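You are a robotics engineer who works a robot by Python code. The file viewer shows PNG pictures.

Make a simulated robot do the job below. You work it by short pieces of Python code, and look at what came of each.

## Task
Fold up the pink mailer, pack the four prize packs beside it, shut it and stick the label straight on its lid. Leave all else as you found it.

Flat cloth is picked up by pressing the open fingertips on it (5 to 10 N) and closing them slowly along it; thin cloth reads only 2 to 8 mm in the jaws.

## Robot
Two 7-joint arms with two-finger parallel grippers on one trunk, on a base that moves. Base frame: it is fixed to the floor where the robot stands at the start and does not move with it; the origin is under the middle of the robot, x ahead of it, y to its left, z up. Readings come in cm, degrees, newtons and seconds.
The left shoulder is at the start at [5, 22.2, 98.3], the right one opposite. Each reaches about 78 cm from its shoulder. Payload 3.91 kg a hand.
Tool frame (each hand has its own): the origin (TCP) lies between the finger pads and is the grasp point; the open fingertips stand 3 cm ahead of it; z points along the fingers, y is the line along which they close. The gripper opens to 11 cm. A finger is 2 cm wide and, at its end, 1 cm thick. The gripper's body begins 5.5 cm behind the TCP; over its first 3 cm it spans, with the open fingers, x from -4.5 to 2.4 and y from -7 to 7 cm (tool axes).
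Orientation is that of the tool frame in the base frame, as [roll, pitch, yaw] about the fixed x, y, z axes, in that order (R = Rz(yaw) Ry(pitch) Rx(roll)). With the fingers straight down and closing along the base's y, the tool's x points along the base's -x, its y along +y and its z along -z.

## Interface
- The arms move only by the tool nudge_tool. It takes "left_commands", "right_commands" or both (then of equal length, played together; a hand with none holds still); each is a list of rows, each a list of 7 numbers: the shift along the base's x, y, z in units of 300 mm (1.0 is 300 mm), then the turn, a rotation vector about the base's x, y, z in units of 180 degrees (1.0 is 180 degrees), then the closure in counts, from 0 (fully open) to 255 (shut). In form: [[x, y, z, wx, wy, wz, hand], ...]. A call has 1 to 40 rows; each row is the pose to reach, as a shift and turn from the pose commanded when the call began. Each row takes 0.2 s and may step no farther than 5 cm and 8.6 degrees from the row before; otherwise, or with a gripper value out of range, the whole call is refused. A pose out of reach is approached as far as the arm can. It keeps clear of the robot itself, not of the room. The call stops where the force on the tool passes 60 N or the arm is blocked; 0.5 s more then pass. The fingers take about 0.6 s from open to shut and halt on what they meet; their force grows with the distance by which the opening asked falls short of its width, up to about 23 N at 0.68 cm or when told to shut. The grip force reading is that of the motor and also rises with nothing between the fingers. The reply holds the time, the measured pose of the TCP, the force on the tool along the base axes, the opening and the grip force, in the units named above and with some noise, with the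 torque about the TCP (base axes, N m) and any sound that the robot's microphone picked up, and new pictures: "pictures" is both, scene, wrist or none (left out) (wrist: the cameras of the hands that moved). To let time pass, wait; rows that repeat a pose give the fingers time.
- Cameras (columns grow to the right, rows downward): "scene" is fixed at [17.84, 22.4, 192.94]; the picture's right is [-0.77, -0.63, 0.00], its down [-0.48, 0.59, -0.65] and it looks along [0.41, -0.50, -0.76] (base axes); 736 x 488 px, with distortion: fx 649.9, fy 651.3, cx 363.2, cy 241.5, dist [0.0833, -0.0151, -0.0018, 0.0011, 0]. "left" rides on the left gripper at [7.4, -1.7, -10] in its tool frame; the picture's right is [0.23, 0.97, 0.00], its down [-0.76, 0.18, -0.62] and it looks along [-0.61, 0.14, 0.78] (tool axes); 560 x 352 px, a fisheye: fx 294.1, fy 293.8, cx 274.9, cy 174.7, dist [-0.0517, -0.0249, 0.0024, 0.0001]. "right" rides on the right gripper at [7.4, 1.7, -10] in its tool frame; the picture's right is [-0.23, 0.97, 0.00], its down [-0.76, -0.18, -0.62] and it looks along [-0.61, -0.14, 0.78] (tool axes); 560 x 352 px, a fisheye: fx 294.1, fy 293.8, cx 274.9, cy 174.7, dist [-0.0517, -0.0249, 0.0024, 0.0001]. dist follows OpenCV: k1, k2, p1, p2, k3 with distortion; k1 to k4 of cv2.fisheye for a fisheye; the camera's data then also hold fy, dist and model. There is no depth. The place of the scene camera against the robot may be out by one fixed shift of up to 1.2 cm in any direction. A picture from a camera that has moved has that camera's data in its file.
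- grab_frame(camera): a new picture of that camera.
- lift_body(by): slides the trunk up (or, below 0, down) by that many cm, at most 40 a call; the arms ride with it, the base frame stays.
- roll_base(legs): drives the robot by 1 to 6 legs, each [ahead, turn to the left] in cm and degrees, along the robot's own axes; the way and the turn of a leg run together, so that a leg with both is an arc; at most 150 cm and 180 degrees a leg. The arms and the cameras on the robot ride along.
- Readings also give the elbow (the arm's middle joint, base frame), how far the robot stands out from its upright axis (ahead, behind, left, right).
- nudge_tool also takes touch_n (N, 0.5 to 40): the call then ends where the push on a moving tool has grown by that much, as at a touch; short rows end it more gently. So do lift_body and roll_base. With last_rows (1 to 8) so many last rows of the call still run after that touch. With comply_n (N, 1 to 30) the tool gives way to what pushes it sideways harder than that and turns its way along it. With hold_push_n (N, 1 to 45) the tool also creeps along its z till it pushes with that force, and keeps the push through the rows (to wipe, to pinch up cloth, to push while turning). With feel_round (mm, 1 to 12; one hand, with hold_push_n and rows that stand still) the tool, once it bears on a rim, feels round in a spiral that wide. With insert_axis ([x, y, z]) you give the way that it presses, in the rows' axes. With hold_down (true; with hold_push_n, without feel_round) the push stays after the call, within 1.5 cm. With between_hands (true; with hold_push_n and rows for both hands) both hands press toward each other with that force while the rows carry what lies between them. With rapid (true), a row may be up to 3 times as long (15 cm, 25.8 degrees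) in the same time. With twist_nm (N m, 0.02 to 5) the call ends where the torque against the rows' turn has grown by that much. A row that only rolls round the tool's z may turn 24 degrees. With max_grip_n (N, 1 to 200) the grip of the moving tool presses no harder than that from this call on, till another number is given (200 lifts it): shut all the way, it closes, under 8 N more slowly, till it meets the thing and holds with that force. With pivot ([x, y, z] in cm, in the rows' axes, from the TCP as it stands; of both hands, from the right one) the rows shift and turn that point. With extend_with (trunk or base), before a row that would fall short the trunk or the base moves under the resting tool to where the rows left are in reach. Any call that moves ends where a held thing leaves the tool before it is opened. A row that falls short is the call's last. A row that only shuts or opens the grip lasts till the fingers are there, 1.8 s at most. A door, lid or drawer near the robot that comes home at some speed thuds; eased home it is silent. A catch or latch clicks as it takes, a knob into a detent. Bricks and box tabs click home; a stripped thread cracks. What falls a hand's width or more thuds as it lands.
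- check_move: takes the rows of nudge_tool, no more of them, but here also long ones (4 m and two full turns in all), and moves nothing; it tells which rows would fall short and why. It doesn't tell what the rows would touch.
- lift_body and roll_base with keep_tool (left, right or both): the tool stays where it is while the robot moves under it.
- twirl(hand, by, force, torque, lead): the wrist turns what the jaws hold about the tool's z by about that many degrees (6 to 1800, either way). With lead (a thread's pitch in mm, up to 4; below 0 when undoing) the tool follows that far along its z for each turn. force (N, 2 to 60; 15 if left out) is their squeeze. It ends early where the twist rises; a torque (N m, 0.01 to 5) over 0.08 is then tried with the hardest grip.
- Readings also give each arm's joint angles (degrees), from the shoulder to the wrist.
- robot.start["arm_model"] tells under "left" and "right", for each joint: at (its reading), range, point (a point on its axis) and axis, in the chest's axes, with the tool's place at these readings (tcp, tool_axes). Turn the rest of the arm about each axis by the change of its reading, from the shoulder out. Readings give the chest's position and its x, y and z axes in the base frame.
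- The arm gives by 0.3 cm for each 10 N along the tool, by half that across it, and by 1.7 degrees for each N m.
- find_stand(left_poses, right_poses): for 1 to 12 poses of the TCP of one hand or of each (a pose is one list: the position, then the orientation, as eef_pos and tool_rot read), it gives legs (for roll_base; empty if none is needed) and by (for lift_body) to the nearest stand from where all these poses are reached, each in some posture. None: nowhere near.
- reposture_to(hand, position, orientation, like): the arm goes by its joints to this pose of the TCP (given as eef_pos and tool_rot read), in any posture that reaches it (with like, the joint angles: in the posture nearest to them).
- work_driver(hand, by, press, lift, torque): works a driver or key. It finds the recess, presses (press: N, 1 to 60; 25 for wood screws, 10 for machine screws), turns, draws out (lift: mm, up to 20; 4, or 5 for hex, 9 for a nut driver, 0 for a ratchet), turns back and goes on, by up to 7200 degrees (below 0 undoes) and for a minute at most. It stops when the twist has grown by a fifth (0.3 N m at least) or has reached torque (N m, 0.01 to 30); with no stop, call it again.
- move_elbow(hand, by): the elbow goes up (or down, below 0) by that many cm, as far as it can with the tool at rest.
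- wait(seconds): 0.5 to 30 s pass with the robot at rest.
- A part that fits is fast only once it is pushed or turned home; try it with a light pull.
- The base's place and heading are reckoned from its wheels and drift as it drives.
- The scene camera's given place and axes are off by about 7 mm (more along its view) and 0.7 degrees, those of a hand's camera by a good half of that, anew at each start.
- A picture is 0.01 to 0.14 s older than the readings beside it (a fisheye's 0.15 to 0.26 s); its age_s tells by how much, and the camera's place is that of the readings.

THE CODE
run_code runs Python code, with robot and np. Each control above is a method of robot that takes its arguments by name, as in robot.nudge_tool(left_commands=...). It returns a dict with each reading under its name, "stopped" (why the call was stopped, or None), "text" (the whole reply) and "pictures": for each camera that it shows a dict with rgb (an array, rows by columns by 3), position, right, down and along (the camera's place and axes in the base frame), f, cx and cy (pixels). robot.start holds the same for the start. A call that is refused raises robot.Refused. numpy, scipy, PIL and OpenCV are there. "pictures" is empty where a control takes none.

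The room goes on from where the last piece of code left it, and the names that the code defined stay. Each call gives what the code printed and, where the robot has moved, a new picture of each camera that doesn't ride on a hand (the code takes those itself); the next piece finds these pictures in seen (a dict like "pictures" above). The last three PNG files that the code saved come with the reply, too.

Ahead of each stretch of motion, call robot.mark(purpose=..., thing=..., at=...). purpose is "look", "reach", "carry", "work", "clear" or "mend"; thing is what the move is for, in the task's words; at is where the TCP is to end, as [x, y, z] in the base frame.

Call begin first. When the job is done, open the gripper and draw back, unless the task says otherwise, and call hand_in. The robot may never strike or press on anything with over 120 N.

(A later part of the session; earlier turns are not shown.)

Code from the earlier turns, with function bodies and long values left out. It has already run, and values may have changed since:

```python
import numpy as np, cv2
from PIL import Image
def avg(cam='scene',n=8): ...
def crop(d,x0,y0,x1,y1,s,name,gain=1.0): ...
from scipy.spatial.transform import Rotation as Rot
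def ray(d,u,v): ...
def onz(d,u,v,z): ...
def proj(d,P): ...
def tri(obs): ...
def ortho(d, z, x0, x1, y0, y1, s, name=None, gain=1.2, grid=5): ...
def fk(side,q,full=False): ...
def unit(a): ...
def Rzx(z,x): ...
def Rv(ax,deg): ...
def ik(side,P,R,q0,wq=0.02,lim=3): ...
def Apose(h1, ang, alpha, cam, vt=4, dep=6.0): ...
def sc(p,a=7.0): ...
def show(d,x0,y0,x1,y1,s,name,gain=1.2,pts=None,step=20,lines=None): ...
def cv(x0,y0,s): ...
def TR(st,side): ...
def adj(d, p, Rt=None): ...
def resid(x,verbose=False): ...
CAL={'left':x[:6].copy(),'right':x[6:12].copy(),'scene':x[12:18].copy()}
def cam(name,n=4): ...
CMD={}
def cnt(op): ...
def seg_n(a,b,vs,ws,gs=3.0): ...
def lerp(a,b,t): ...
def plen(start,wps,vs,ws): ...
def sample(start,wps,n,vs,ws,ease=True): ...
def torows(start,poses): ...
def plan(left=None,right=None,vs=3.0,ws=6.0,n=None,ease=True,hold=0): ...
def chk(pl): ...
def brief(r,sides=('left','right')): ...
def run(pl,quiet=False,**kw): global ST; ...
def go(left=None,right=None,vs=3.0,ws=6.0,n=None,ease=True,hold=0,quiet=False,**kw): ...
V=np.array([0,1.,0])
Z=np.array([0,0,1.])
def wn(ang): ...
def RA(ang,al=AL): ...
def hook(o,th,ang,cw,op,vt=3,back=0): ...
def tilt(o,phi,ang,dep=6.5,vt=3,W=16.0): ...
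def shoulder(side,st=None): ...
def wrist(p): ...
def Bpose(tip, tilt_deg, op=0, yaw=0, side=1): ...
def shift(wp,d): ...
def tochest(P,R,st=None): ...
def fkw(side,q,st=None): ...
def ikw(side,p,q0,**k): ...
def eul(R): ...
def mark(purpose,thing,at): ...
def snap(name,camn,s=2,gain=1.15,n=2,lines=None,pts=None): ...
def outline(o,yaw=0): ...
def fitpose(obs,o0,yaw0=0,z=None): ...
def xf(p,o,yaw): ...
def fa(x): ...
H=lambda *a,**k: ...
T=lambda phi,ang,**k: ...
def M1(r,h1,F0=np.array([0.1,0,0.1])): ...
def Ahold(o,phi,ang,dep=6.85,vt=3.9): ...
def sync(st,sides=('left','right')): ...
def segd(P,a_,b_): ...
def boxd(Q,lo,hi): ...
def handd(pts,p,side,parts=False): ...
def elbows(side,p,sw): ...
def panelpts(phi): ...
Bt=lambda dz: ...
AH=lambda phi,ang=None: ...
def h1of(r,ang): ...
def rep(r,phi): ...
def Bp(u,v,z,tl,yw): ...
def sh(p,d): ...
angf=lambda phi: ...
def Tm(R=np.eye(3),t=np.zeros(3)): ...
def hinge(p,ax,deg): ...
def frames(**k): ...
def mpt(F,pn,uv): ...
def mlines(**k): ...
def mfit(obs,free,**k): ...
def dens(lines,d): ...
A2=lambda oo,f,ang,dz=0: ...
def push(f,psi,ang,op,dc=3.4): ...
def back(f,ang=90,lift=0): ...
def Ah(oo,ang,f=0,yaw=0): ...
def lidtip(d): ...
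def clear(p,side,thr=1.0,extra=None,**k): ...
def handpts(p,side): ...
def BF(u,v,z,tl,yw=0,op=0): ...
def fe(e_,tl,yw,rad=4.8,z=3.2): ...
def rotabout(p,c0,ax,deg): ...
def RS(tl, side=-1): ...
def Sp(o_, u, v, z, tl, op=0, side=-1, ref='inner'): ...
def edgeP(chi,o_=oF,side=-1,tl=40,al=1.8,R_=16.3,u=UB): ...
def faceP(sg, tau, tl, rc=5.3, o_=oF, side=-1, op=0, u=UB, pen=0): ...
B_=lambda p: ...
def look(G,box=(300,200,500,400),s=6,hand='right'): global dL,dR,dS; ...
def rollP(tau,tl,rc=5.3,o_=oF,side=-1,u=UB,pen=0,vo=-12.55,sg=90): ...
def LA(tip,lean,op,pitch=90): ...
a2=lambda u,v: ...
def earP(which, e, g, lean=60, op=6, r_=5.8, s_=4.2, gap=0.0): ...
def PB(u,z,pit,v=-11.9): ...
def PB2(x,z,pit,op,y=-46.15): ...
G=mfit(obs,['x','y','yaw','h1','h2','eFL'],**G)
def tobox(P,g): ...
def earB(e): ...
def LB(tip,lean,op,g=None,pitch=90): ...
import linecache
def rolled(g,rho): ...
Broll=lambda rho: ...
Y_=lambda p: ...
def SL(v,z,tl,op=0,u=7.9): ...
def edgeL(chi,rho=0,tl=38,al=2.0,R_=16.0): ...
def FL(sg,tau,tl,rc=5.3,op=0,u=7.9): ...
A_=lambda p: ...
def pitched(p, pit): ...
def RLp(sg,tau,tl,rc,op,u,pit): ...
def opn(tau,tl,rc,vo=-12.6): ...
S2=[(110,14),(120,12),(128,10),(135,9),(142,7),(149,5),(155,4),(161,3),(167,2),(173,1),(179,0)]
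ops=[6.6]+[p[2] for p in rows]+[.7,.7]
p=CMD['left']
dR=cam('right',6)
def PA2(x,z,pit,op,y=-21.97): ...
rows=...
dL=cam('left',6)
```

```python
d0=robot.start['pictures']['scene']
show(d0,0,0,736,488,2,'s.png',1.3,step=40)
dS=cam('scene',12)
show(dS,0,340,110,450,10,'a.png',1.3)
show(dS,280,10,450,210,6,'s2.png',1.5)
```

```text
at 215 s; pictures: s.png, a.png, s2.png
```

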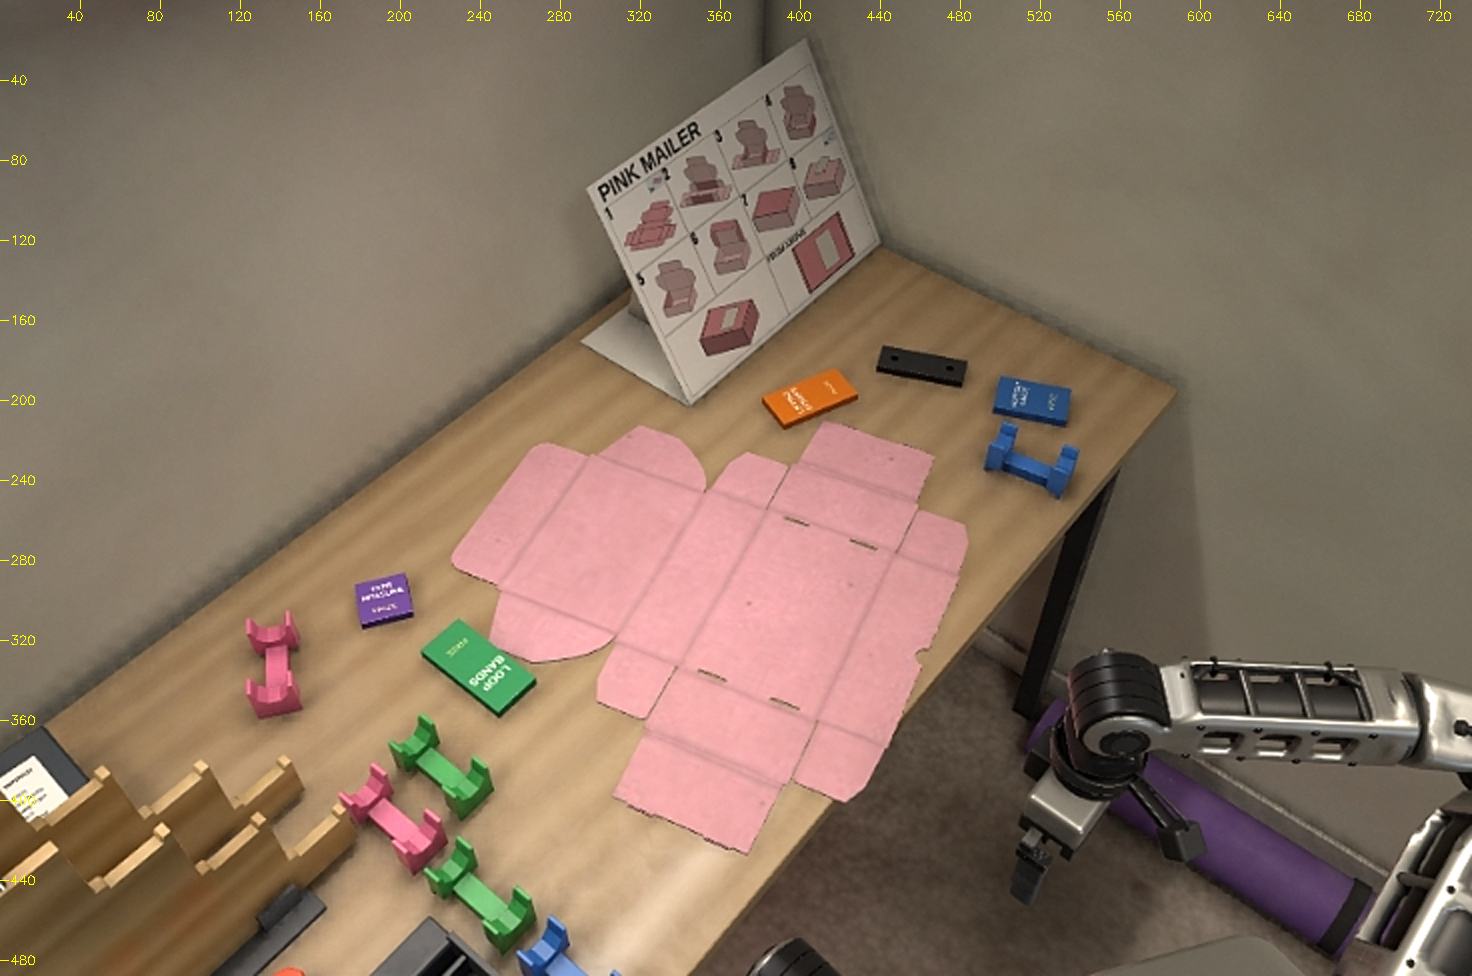

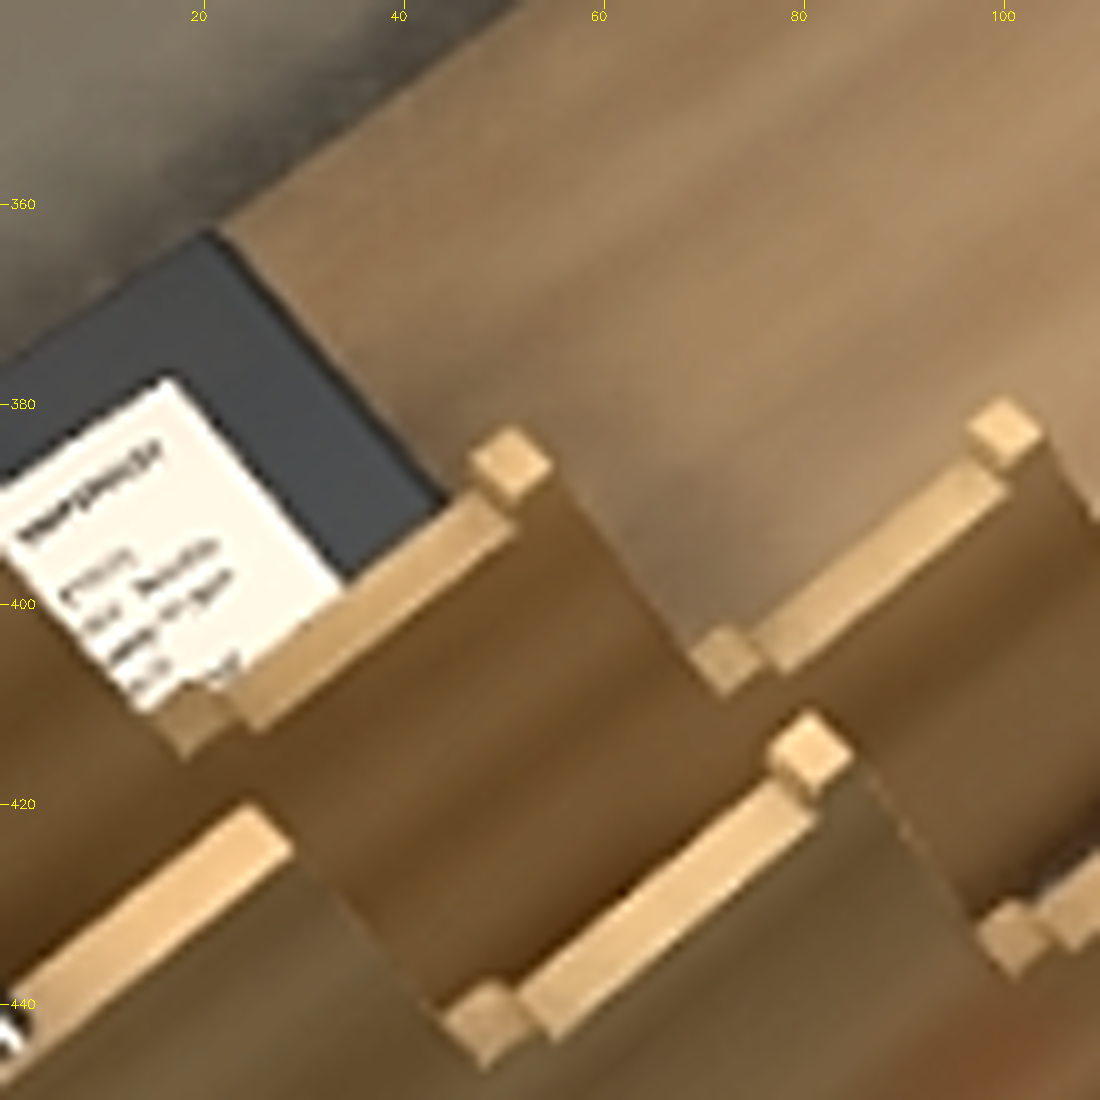

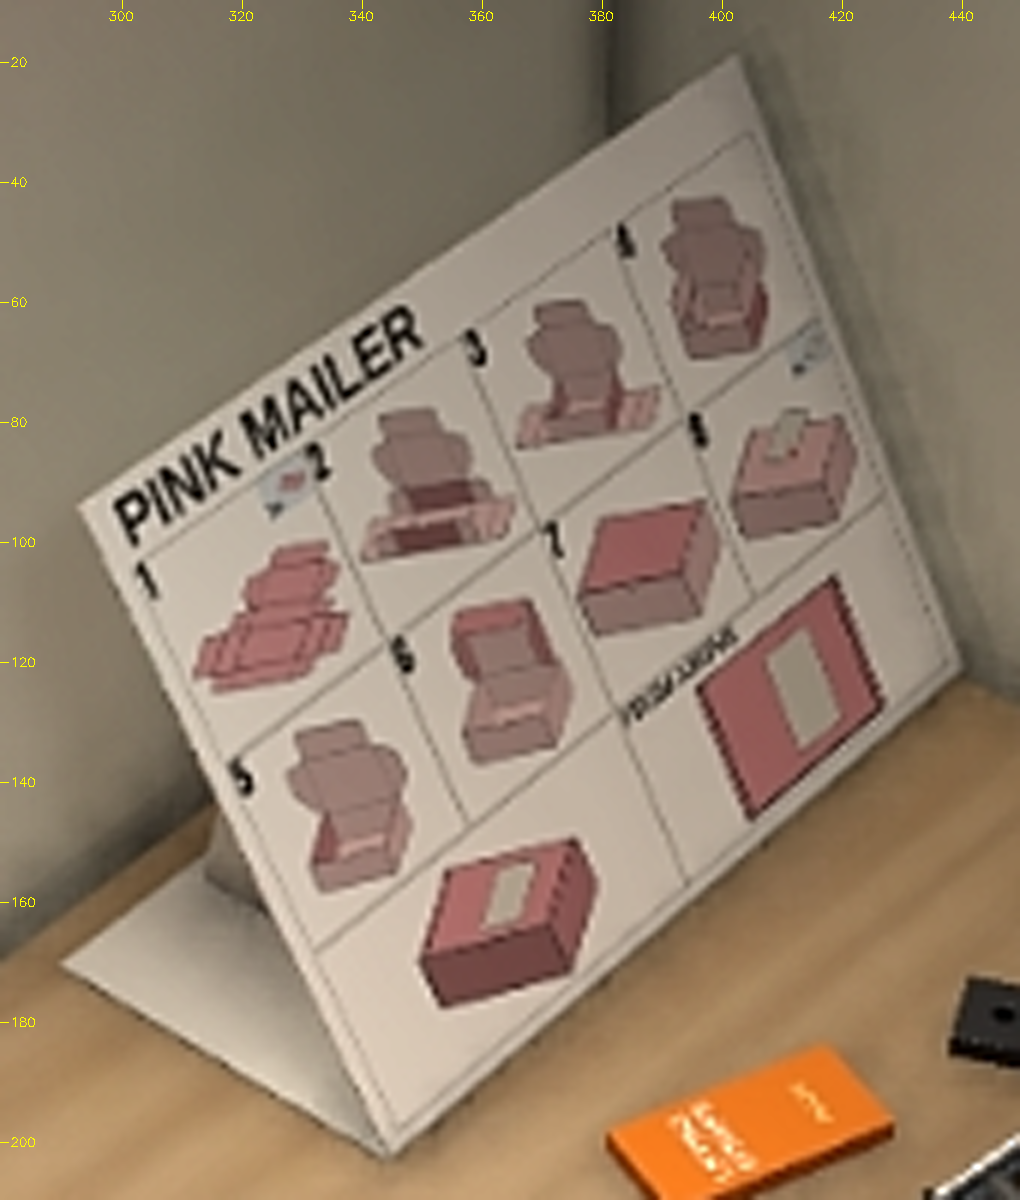

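```python
dL=cam('left',3);dR=cam('right',3)
show(dL,0,0,560,352,2,'s.png',1.4,step=40)
show(dS,440,100,736,488,3,'a.png',1.5)
show(d0,440,300,736,488,4,'s2.png',1.8)
print(robot.start['text'] if 'text' in robot.start else robot.start.keys())
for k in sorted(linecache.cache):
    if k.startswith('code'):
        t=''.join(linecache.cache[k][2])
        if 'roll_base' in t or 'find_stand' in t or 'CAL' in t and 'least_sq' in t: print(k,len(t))
```

```text
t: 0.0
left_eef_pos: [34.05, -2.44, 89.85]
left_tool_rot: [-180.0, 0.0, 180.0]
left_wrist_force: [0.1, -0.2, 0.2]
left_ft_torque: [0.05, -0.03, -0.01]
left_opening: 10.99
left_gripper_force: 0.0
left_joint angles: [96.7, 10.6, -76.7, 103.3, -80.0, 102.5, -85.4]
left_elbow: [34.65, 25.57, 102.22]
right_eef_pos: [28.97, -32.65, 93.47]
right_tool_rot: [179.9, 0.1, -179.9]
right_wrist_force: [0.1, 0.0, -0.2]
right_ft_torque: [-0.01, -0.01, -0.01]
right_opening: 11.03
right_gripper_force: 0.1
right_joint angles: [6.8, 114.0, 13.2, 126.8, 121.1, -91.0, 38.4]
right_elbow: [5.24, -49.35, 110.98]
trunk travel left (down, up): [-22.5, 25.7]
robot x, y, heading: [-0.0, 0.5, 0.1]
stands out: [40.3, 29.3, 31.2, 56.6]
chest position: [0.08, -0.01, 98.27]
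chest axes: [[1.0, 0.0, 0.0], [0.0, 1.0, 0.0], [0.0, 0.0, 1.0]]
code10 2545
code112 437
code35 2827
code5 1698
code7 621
at 215 s; pictures: s.png, a.png, s2.png
```

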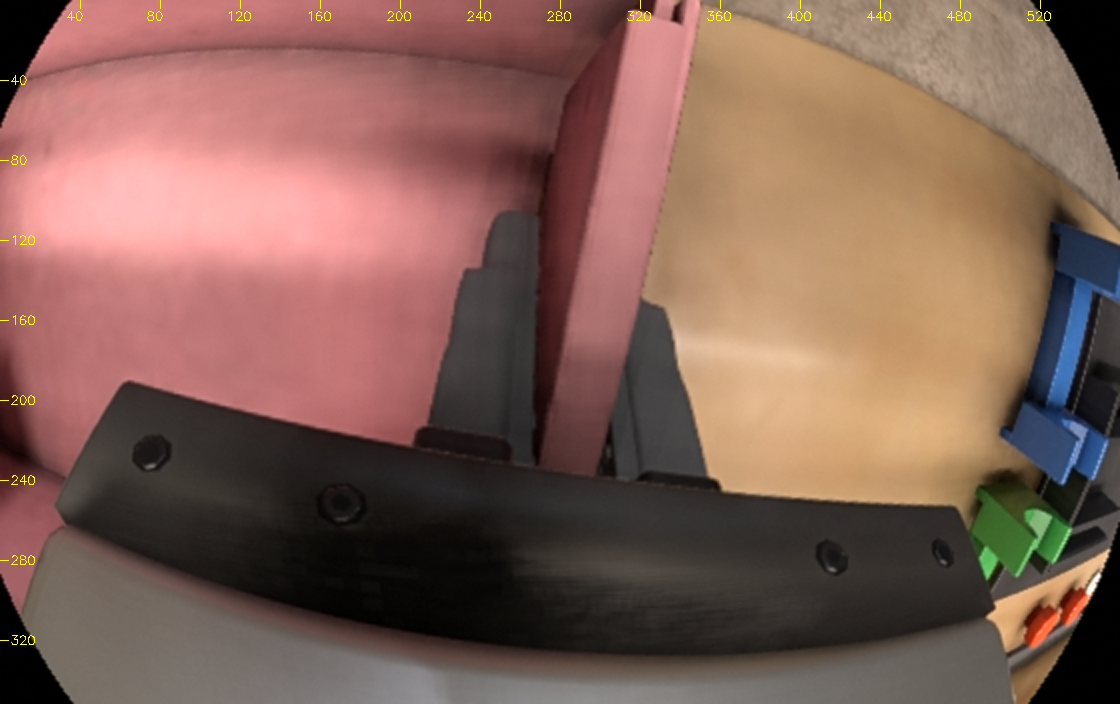

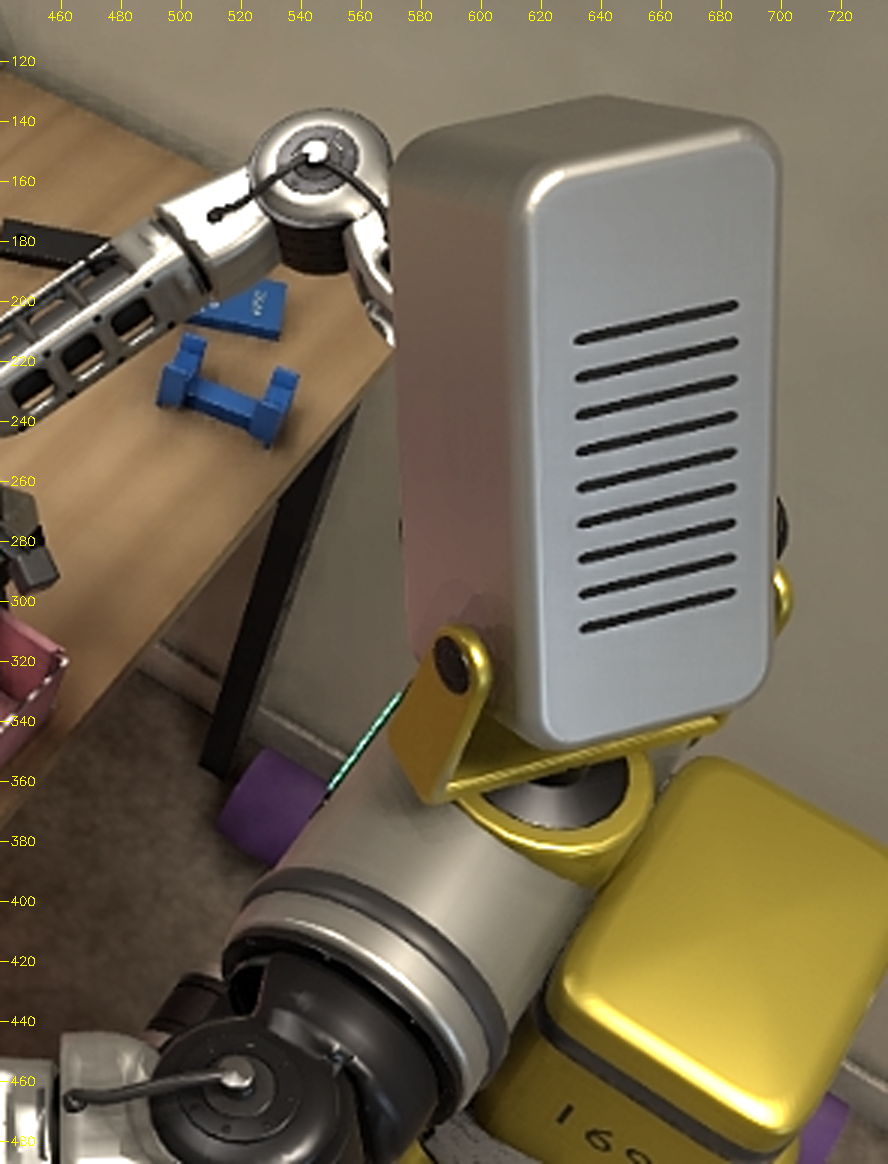

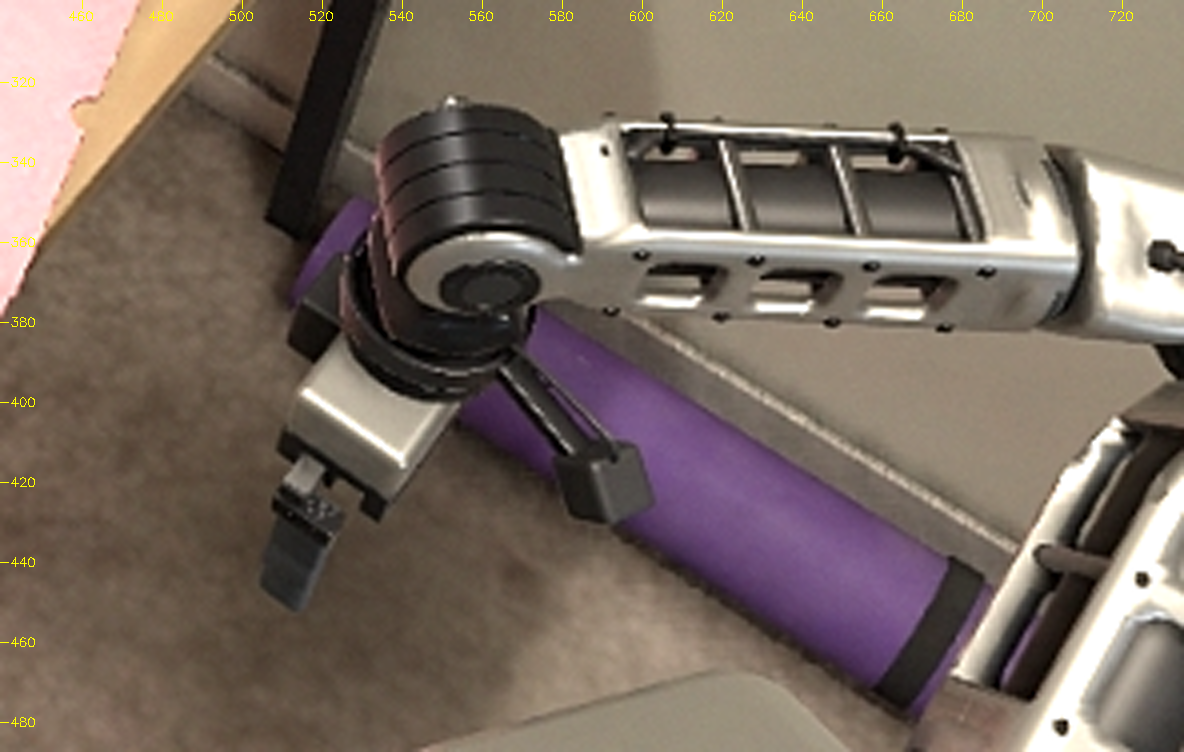

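```python
# pictures that are still held in variables
def pcam(P,rot,side='left'):
    R=Rot.from_euler('xyz',rot,degrees=True).as_matrix() if np.ndim(rot)==1 else rot
    s=1 if side=='left' else -1
    d=dict(dL if side=='left' else dR)
    d['position']=np.array(P)+R@np.array([7.4,-1.7*s,-10]);d['right']=R@np.array([.23*s,.97,0]);d['down']=R@np.array([-.76,.18*s,-.62]);d['along']=R@np.array([-.61,.14*s,.78])
    return adj(d,CAL[side])
cA=pcam([53.02,-30.7,80.92],[179.1,-27.8,-89.5]);cBb=pcam([52.61,-26.0,81.33],[-168.1,-27.4,-95.5]);cC=pcam([55.47,-13.06,81.31],[-178.8,-59.4,-93.0]);cD=pcam([58.96,-24.01,81.32],[-179.1,-59.8,-93.5])
def ony(d,p,y): o,r_=ray(d,*a2(*p));return (o+r_*(y-o[1])/r_[1]).round(1)
print('knee R',tri([(cA,*a2(735,140)),(cBb,*a2(820,127))]))
print('knee L',tri([(cA,*a2(705,322)),(cBb,*a2(790,295))]))
print('yellow plate R thigh',tri([(cA,*a2(872,75)),(cBb,*a2(945,70)),(cC,*a2(792,122))]))
print('yellow plate L thigh',tri([(cA,*a2(832,372)),(cBb,*a2(920,332)),(cC,*a2(836,323))]))
print('vent',tri([(cA,*a2(1065,358)),(cC,*a2(1000,245))]))
for p in[(985,45),(1030,130),(1060,200),(1085,270),(1115,295)]: print(p,[ony(cC,p,y).tolist() for y in(-50,-37.5,-27)])
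for p in[(1047,135),(1075,190),(1110,270)]: print(p,[ony(cD,p,y).tolist() for y in(-50,-37.5,-30)])
print(ony(cA,(1030,300),-37.5),ony(cA,(1085,490),-30),cA['position'])
```

```text
knee R (array([ 29.73, -49.07,  30.31]), [0.52, 0.52])
knee L (array([ 34.92, -28.71,  44.61]), [0.44, 0.44])
yellow plate R thigh (array([ 29.26, -50.29,  56.78]), [1.27, 1.51, 0.3])
yellow plate L thigh (array([ 28.66, -28.3 ,  56.85]), [0.08, 0.12, 0.05])
vent (array([ 13.15, -34.69,  67.81]), [1.04, 1.04])
(985, 45) [[17.5, -50.0, 77.8], [29.4, -37.5, 82.0], [39.4, -27.0, 85.5]]
(1030, 130) [[3.5, -50.0, 72.4], [19.7, -37.5, 78.2], [33.2, -27.0, 83.1]]
(1060, 200) [[-12.4, -50.0, 66.5], [8.5, -37.5, 74.1], [26.1, -27.0, 80.5]]
(1085, 270) [[-36.5, -50.0, 58.1], [-8.3, -37.5, 68.2], [15.4, -27.0, 76.7]]
(1115, 295) [[-55.8, -50.0, 58.0], [-21.8, -37.5, 68.2], [6.8, -27.0, 76.7]]
(1047, 135) [[17.9, -50.0, 78.5], [35.4, -37.5, 83.9], [45.8, -30.0, 87.1]]
(1075, 190) [[7.5, -50.0, 75.7], [29.2, -37.5, 82.2], [42.3, -30.0, 86.2]]
(1110, 270) [[-15.9, -50.0, 69.8], [15.4, -37.5, 78.8], [34.2, -30.0, 84.1]]
[ 19.1 -37.5  67.7] [ 38.6 -30.   85.6] [ 54.65605005 -32.2586115   92.12971585]
at 215 s; pictures: none, as the robot has not moved
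```

```python
dS=cam('scene',10);S0c=adj(d0,CAL['scene'])
a=ortho(dS,77.6,78,110,-26,-4,28,None,1.3,grid=2);b=ortho(S0c,77.6,52,100,-98,-62,22,None,1.5,grid=2)
Image.fromarray(a).save('s.png');Image.fromarray(b).save('a.png')
print([(j['range']) for j in robot.start['arm_model']['left']['joints']] if 'joints' in robot.start['arm_model']['left'] else robot.start['arm_model']['left'])
cE=pcam([67.66,-13.41,81.03],[-179.2,-59.7,-93.3]);
for p in[(143,161),(85,296)]: print('top',[onz(cE,*a2(*p),z).round(1).tolist() for z in(77.2,77.6,78)])
for p in[(150,180),(100,312)]: print('foot',onz(cE,*a2(*p),76).round(1))
```

```text
{'at': [96.75, 10.61, -76.7, 103.32, -79.97, 102.49, -85.39], 'range': [[-66.0, 170.0], [-23.0, 147.0], [-147.0, 147.0], [2.0, 144.0], [-164.0, 164.0], [-115.0, 115.0], [-172.0, 172.0]], 'point': [[5.0, 15.78, 0.0], [5.0, 22.22, 0.0], [13.71, 23.87, 1.03], [34.35, 25.79, 3.94], [35.6, 16.74, 6.27], [34.07, -2.32, 10.5], [34.07, -2.32, 5.0]], 'axis': [[0.0, -1.0, 0.0], [-0.1175, 0.0, 0.9931], [-0.9761, -0.1841, -0.1155], [0.1564, -0.2262, -0.9614], [0.0781, 0.9732, -0.2162], [0.9968, -0.08, -0.0002], [0.0002, -0.0001, 1.0]], 'slides': [False, False, False, False, False, False, False], 'tcp': [34.07, -2.32, -8.5], 'tool_axes': [[-1.0, -0.0004, 0.0002], [-0.0004, 1.0, 0.0001], [-0.0002, 0.0001, -1.0]]}
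top [[81.7, -19.4, 77.2], [81.4, -19.1, 77.6], [81.0, -18.8, 78.0]]
top [[81.8, -14.2, 77.2], [81.4, -14.1, 77.6], [81.1, -13.9, 78.0]]
foot [ 81.9 -19.4  76. ]
foot [ 81.8 -14.2  76. ]
at 215 s; pictures: s.png, a.png
```

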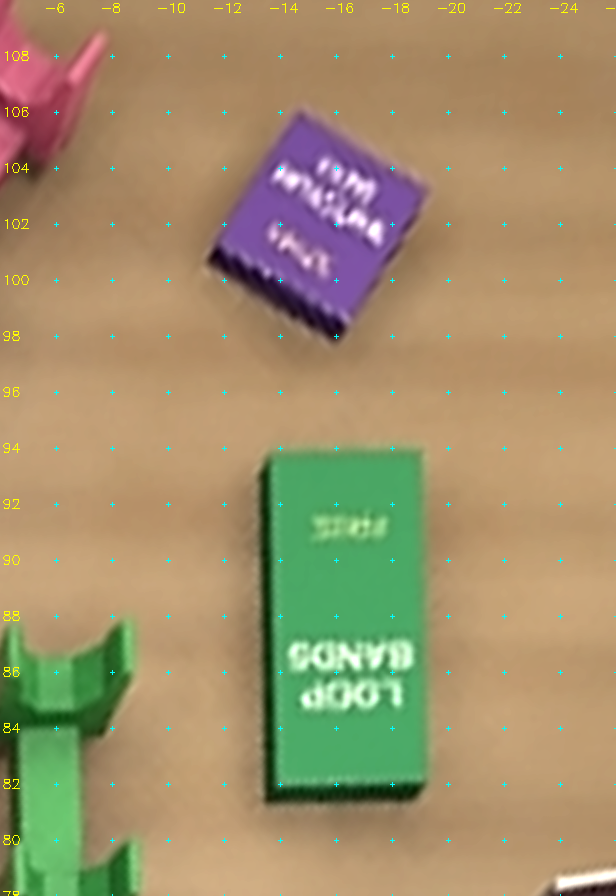

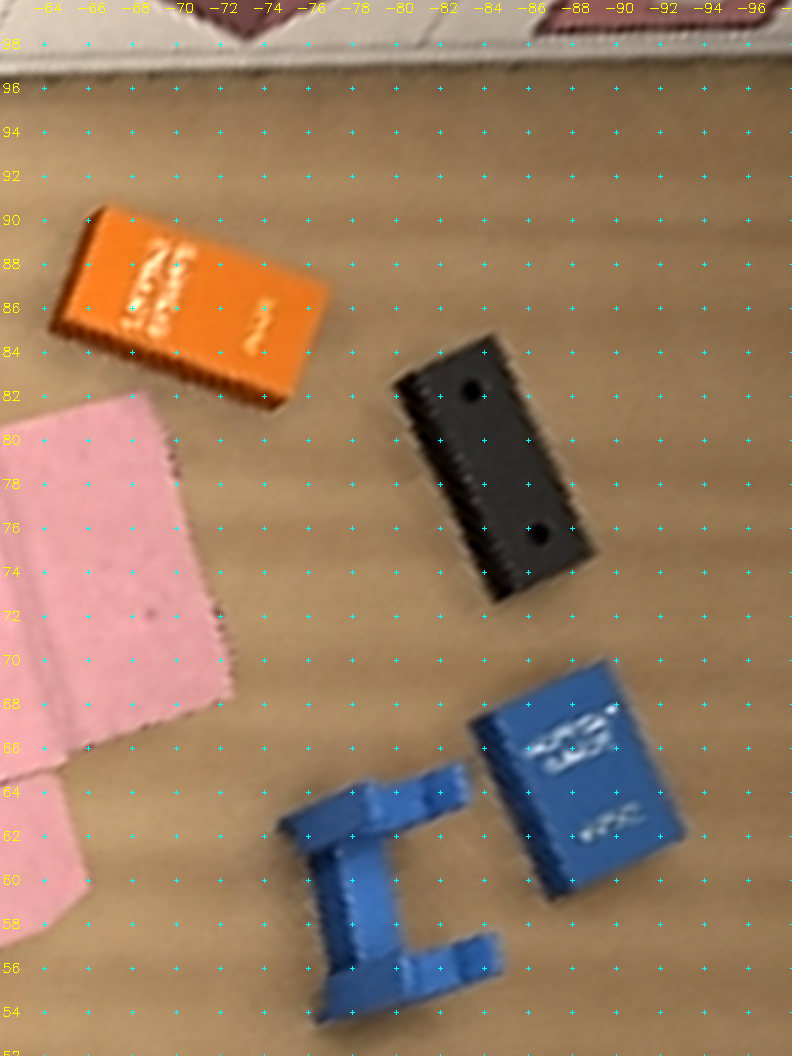

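```python
def RD(yaw,tilt=0):
    # fingers down, camera toward the robot at yaw 0; tilt>0 leans the wrist toward the camera's side
    return Rv(Z,yaw)@Rv(V,-tilt)@RS(0,1)
def PD(x,y,z,yaw,op,tilt=0): return (np.array([x,y,z],float),RD(yaw,tilt),op)
PK=dict(green=(88.0,-16.7,.5,5.35),purple=(102.5,-15.7,-32,5.45),orange=(86.5,-71.4,70,5.3),blue=(65,-89.1,24,5.9))
a0=PA2(57.2,1.2,20,1.5);b0=PB2(57.1,1.3,20,1.5,-46.0)
Lw=[a0,PA2(57.4,3.5,17,3.2),PD(58.6,-21.9,89.3,-1.6,4,-6),PD(60,-15,92.5,-1,6),PD(62.5,-7.5,93,0,8)]
Rw=[b0,PB2(57.3,3.5,17,3.2,-46.0),PD(58.5,-46.1,89.3,-1,4,-6),PD(60.5,-55,92.5,22,6),PD(67,-67,93,62,8)]
pl={'left':[PA2(57.2,.6,20.7,.72),a0]+sample(a0,Lw[1:],17,3,6),'right':[CMD['right'],b0]+sample(b0,Rw[1:],17,3,6)}
G.update(aL=90,bL=90,h1=86,h2=87)
for s in pl:
    for p in pl[s][1:12]: print(s,tobox(p[0],G).round(1),round(p[2],1),clear(p,s,.3,**G))
chk(pl);
```

```text
left [ 5.1 12.1  4. ] 1.5 ['body-outL:-0.1', 'body-inL:-0.1', 'wrist-dL:0.2']
left [ 5.1 12.2  5. ] 2.2 []
left [ 5.1 12.2  6. ] 2.9 []
left [ 5.2 12.2  7.1] 3.3 []
left [ 5.2 12.2  8.4] 3.5 []
left [ 5.3 12.2  9.9] 3.6 []
left [ 5.4 12.2 11.6] 3.8 []
left [ 5.5 12.6 13.2] 4.1 []
left [ 5.8 14.4 14. ] 4.6 []
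left [ 6.1 16.1 14.8] 5.1 []
left [ 6.4 17.8 15.6] 5.6 []
right [  5.7 -11.9   4.1] 1.5 ['wrist-lid:-0.3', 'wrist-tuck:-0.1', 'body-outR:-0.0', 'body-inR:-0.0', 'wrist-dR:-0.3']
right [  5.7 -11.9   5.7] 2.7 []
right [  5.8 -11.9   7.4] 3.3 []
right [  5.9 -11.9   9.3] 3.6 []
right [  6.  -11.9  11.4] 3.8 []
right [  6.2 -12.6  13.2] 4.2 []
right [  6.7 -14.7  14. ] 4.6 []
right [  7.3 -16.9  14.8] 5.1 []
right [  7.9 -19.3  15.7] 5.7 []
right [  8.7 -21.5  16.2] 6.1 []
right [  9.8 -23.4  16.3] 6.4 []
every row is in reach
at 215 s; pictures: scene
```

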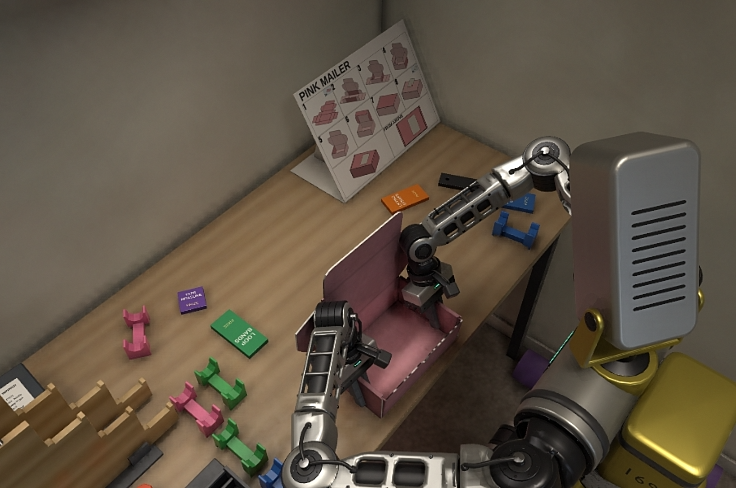

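```python
mark('clear','pink mailer',Lw[-1][0])
r=run({s:p[:4] for s,p in pl.items()})
dL=cam('left',4);dR=cam('right',4)
show(dL,200,0,380,180,5,'s.png',1.7);show(dR,180,0,360,180,5,'a.png',1.7)
```

```text
t 216.1 stopped: None
  left pos [58.37, -22.26, 82.38] rot [180.0, -17.2, 177.7] F [-0.4, -0.4, -0.8] T [0.04, 0.01, -0.02] open 2.97 grip 0.1 
     q [72.2, 35.6, -78.8, 97.2, -89.6, 101.7, -121.8] elbow [47.53, 1.1, 100.1]
  right pos [58.16, -45.72, 83.9] rot [-179.9, -15.5, 179.3] F [-0.1, 1.1, -0.1] T [-0.01, 0.0, 0.01] open 3.32 grip 0.0 
     q [103.0, 25.7, -116.7, 98.0, 114.5, -74.1, 64.8] elbow [51.89, -70.32, 112.27]
  >> left joints allow a turn about the tool's z of: [50.0, -290.0]
  >> right joints allow a turn about the tool's z of: [120.0, -240.0]
  err left [ 0.1  -0.26  0.09] [-0.  -0.3 -0.7]
  err right [-0.07  0.31  0.22] [-0.1  0.2  0.3]
at 216 s; pictures: scene, s.png, a.png
```

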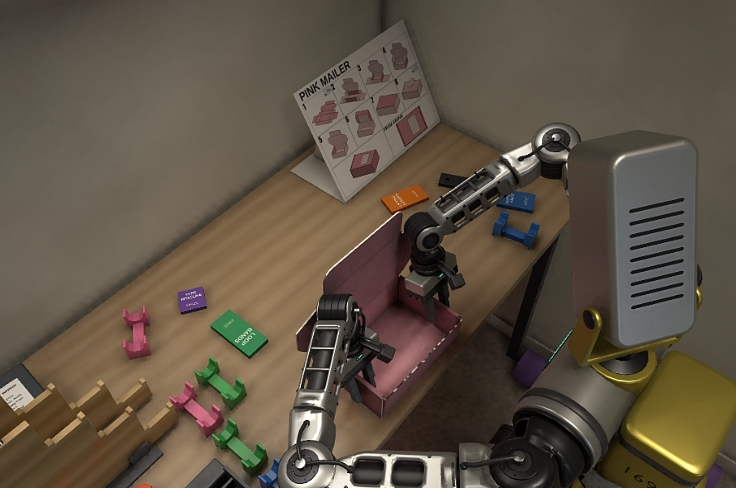

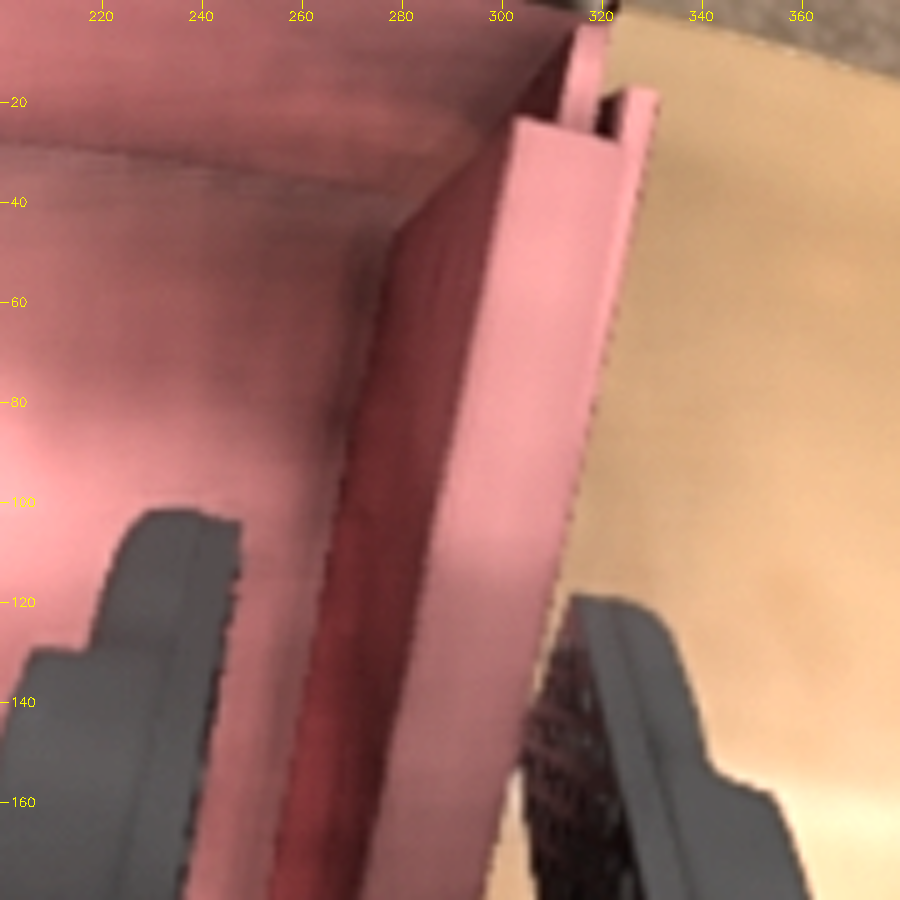

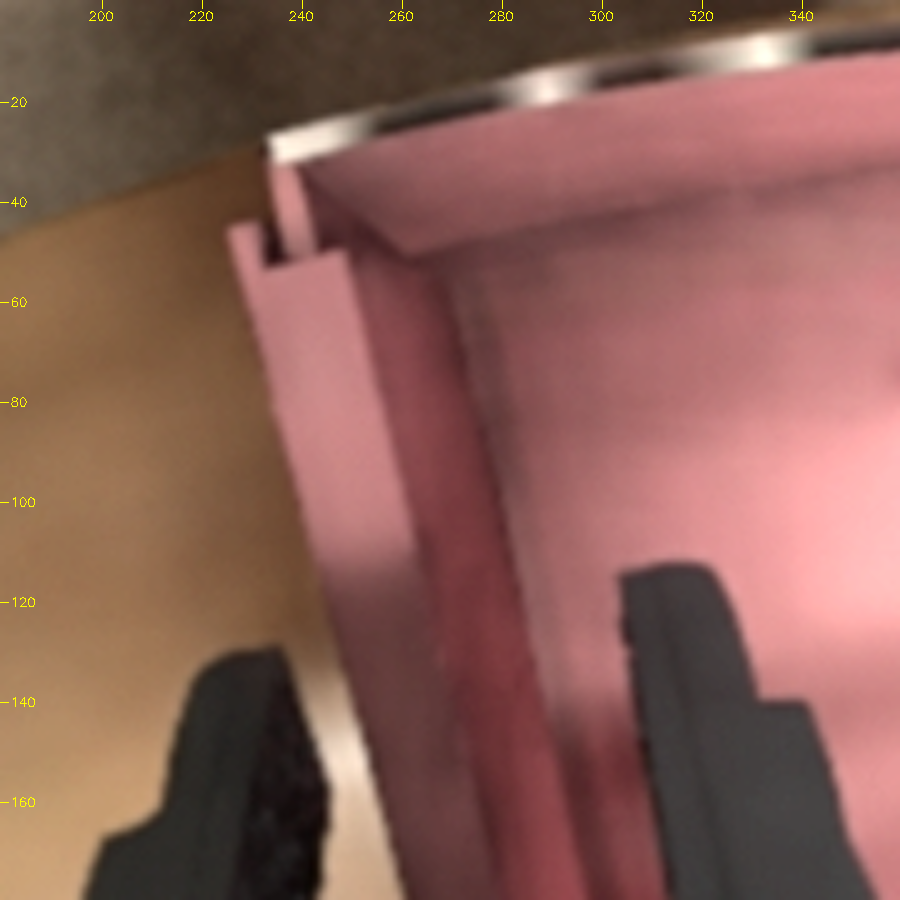

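```python
mark('reach','green and orange prize packs',[88,-16.7,79.3])
r=run({s:p[4:] for s,p in pl.items()})
dL=cam('left',3);dR=cam('right',3);dS=cam('scene',4)
show(dL,0,0,560,352,2,'s.png',1.3,step=40);show(dR,0,0,560,352,2,'a.png',1.3,step=40)
L_pre,R_pre=dL,dR
```

```text
t 220.0 stopped: None
  left pos [62.42, -7.64, 93.33] rot [179.9, 0.3, 179.3] F [0.0, -0.3, -0.3] T [-0.01, -0.01, 0.01] open 7.98 grip 0.0 
     q [83.6, 58.6, -72.4, 102.5, -90.9, 102.3, -138.7] elbow [40.16, 9.95, 105.83]
  right pos [66.92, -66.87, 93.05] rot [-179.8, 0.0, -117.8] F [-0.6, -0.3, 0.1] T [-0.03, 0.0, 0.0] open 7.95 grip 0.1 
     q [112.9, 54.6, -112.9, 92.6, 102.8, -85.5, -26.1] elbow [42.64, -82.31, 113.92]
  >> left joints allow a turn about the tool's z of: [30.0, -310.0]
  >> right joints allow a turn about the tool's z of: [200.0, -140.0]
  err left [-0.08 -0.14  0.33] [ 0.1 -0.3 -0.7]
  err right [-0.08  0.13  0.05] [-0.1 -0.2  0.2]
at 220 s; pictures: scene, s.png, a.png
```

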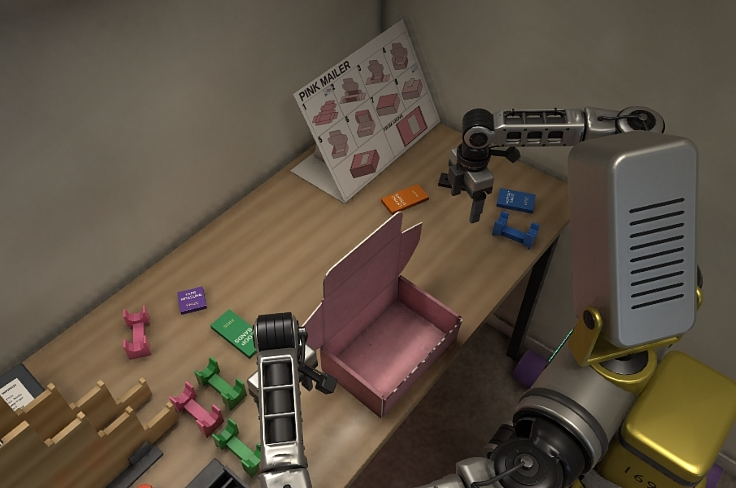

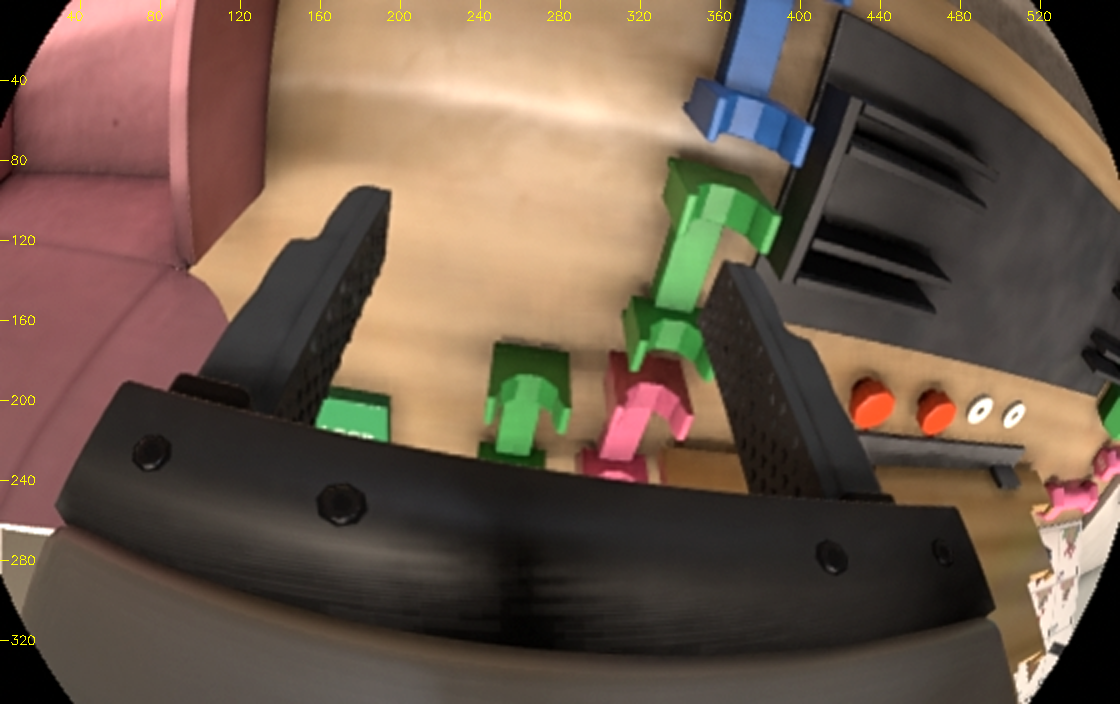

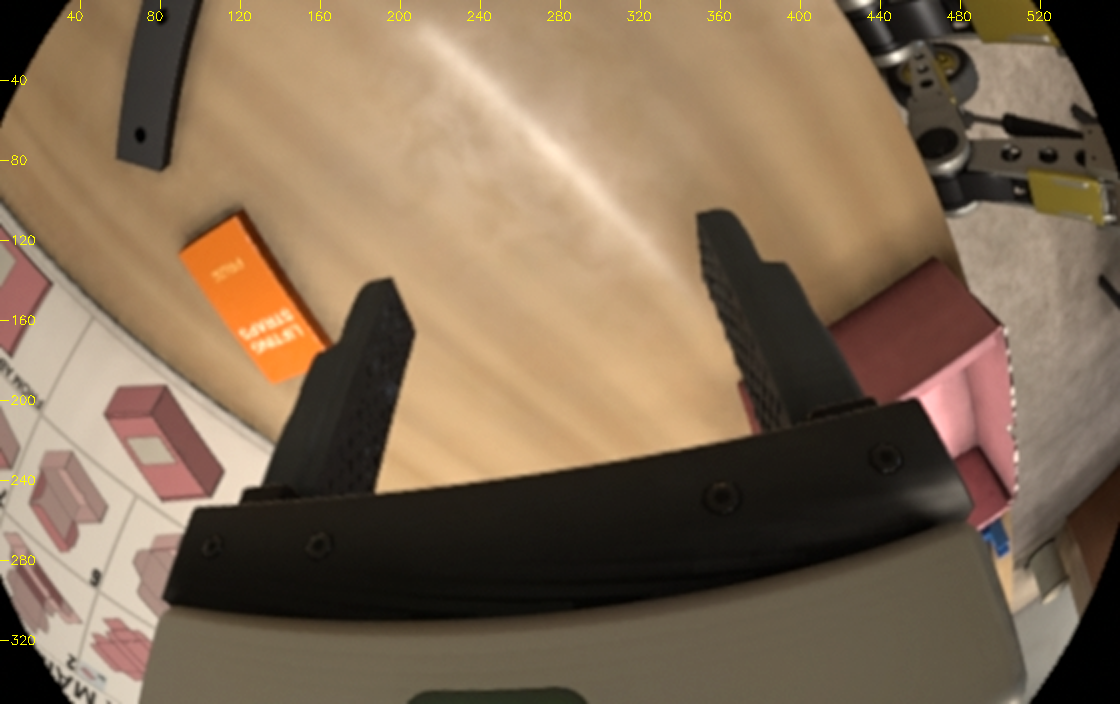

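```python
r=robot.roll_base(legs=[[15,0]]);ST=r;print(r['text'])
sync(r)
dL=cam('left',3);dR=cam('right',3);dS=cam('scene',4)
def packl(n,h=77.15):
    x,y,yw,w=PK[n];L={'green':11.8,'purple':5.5,'orange':11,'blue':8.8}[n];R=Rv(Z,yw)
    return [np.array([x,y,h])+R@np.array([a*L/2,b*w/2,0]) for a,b in((1,1),(1,-1),(-1,-1),(-1,1),(1,1))]
PL_=[packl(n) for n in PK]
show(dL,0,0,560,352,2,'s.png',1.3,step=40,lines=dens(PL_+mlines(**G),dL));show(dR,0,0,560,352,2,'a.png',1.3,step=40,lines=dens(PL_+mlines(**G),dR))
```

```text
t: 221.6
left_eef_pos: [77.3, -7.48, 93.14]
left_tool_rot: [179.6, 0.2, 179.2]
left_wrist_force: [0.8, 0.0, 0.6]
left_ft_torque: [-0.01, 0.02, -0.01]
left_opening: 7.98
left_gripper_force: 0.1
left_joint angles: [83.6, 58.4, -72.6, 102.4, -91.2, 102.6, -138.6]
left_elbow: [55.3, 10.13, 105.85]
right_eef_pos: [81.68, -66.7, 93.05]
right_tool_rot: [180.0, 0.0, -118.0]
right_wrist_force: [0.6, -0.2, -0.3]
right_ft_torque: [0.0, 0.0, 0.01]
right_opening: 7.95
right_gripper_force: 0.1
right_joint angles: [112.9, 54.6, -113.0, 92.6, 102.8, -85.5, -26.1]
right_elbow: [57.11, -81.93, 113.85]
trunk travel left (down, up): [-31.5, 16.8]
robot x, y, heading: [33.69, -36.87, 1.2]
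stands out: [53.3, 29.3, 53.4, 52.4]
chest position: [33.8, -37.16, 107.35]
chest axes: [[0.9998, 0.0206, -0.0002], [-0.0206, 0.9998, 0.0], [0.0002, 0.0, 1.0]]
at 222 s; pictures: scene, s.png, a.png
```

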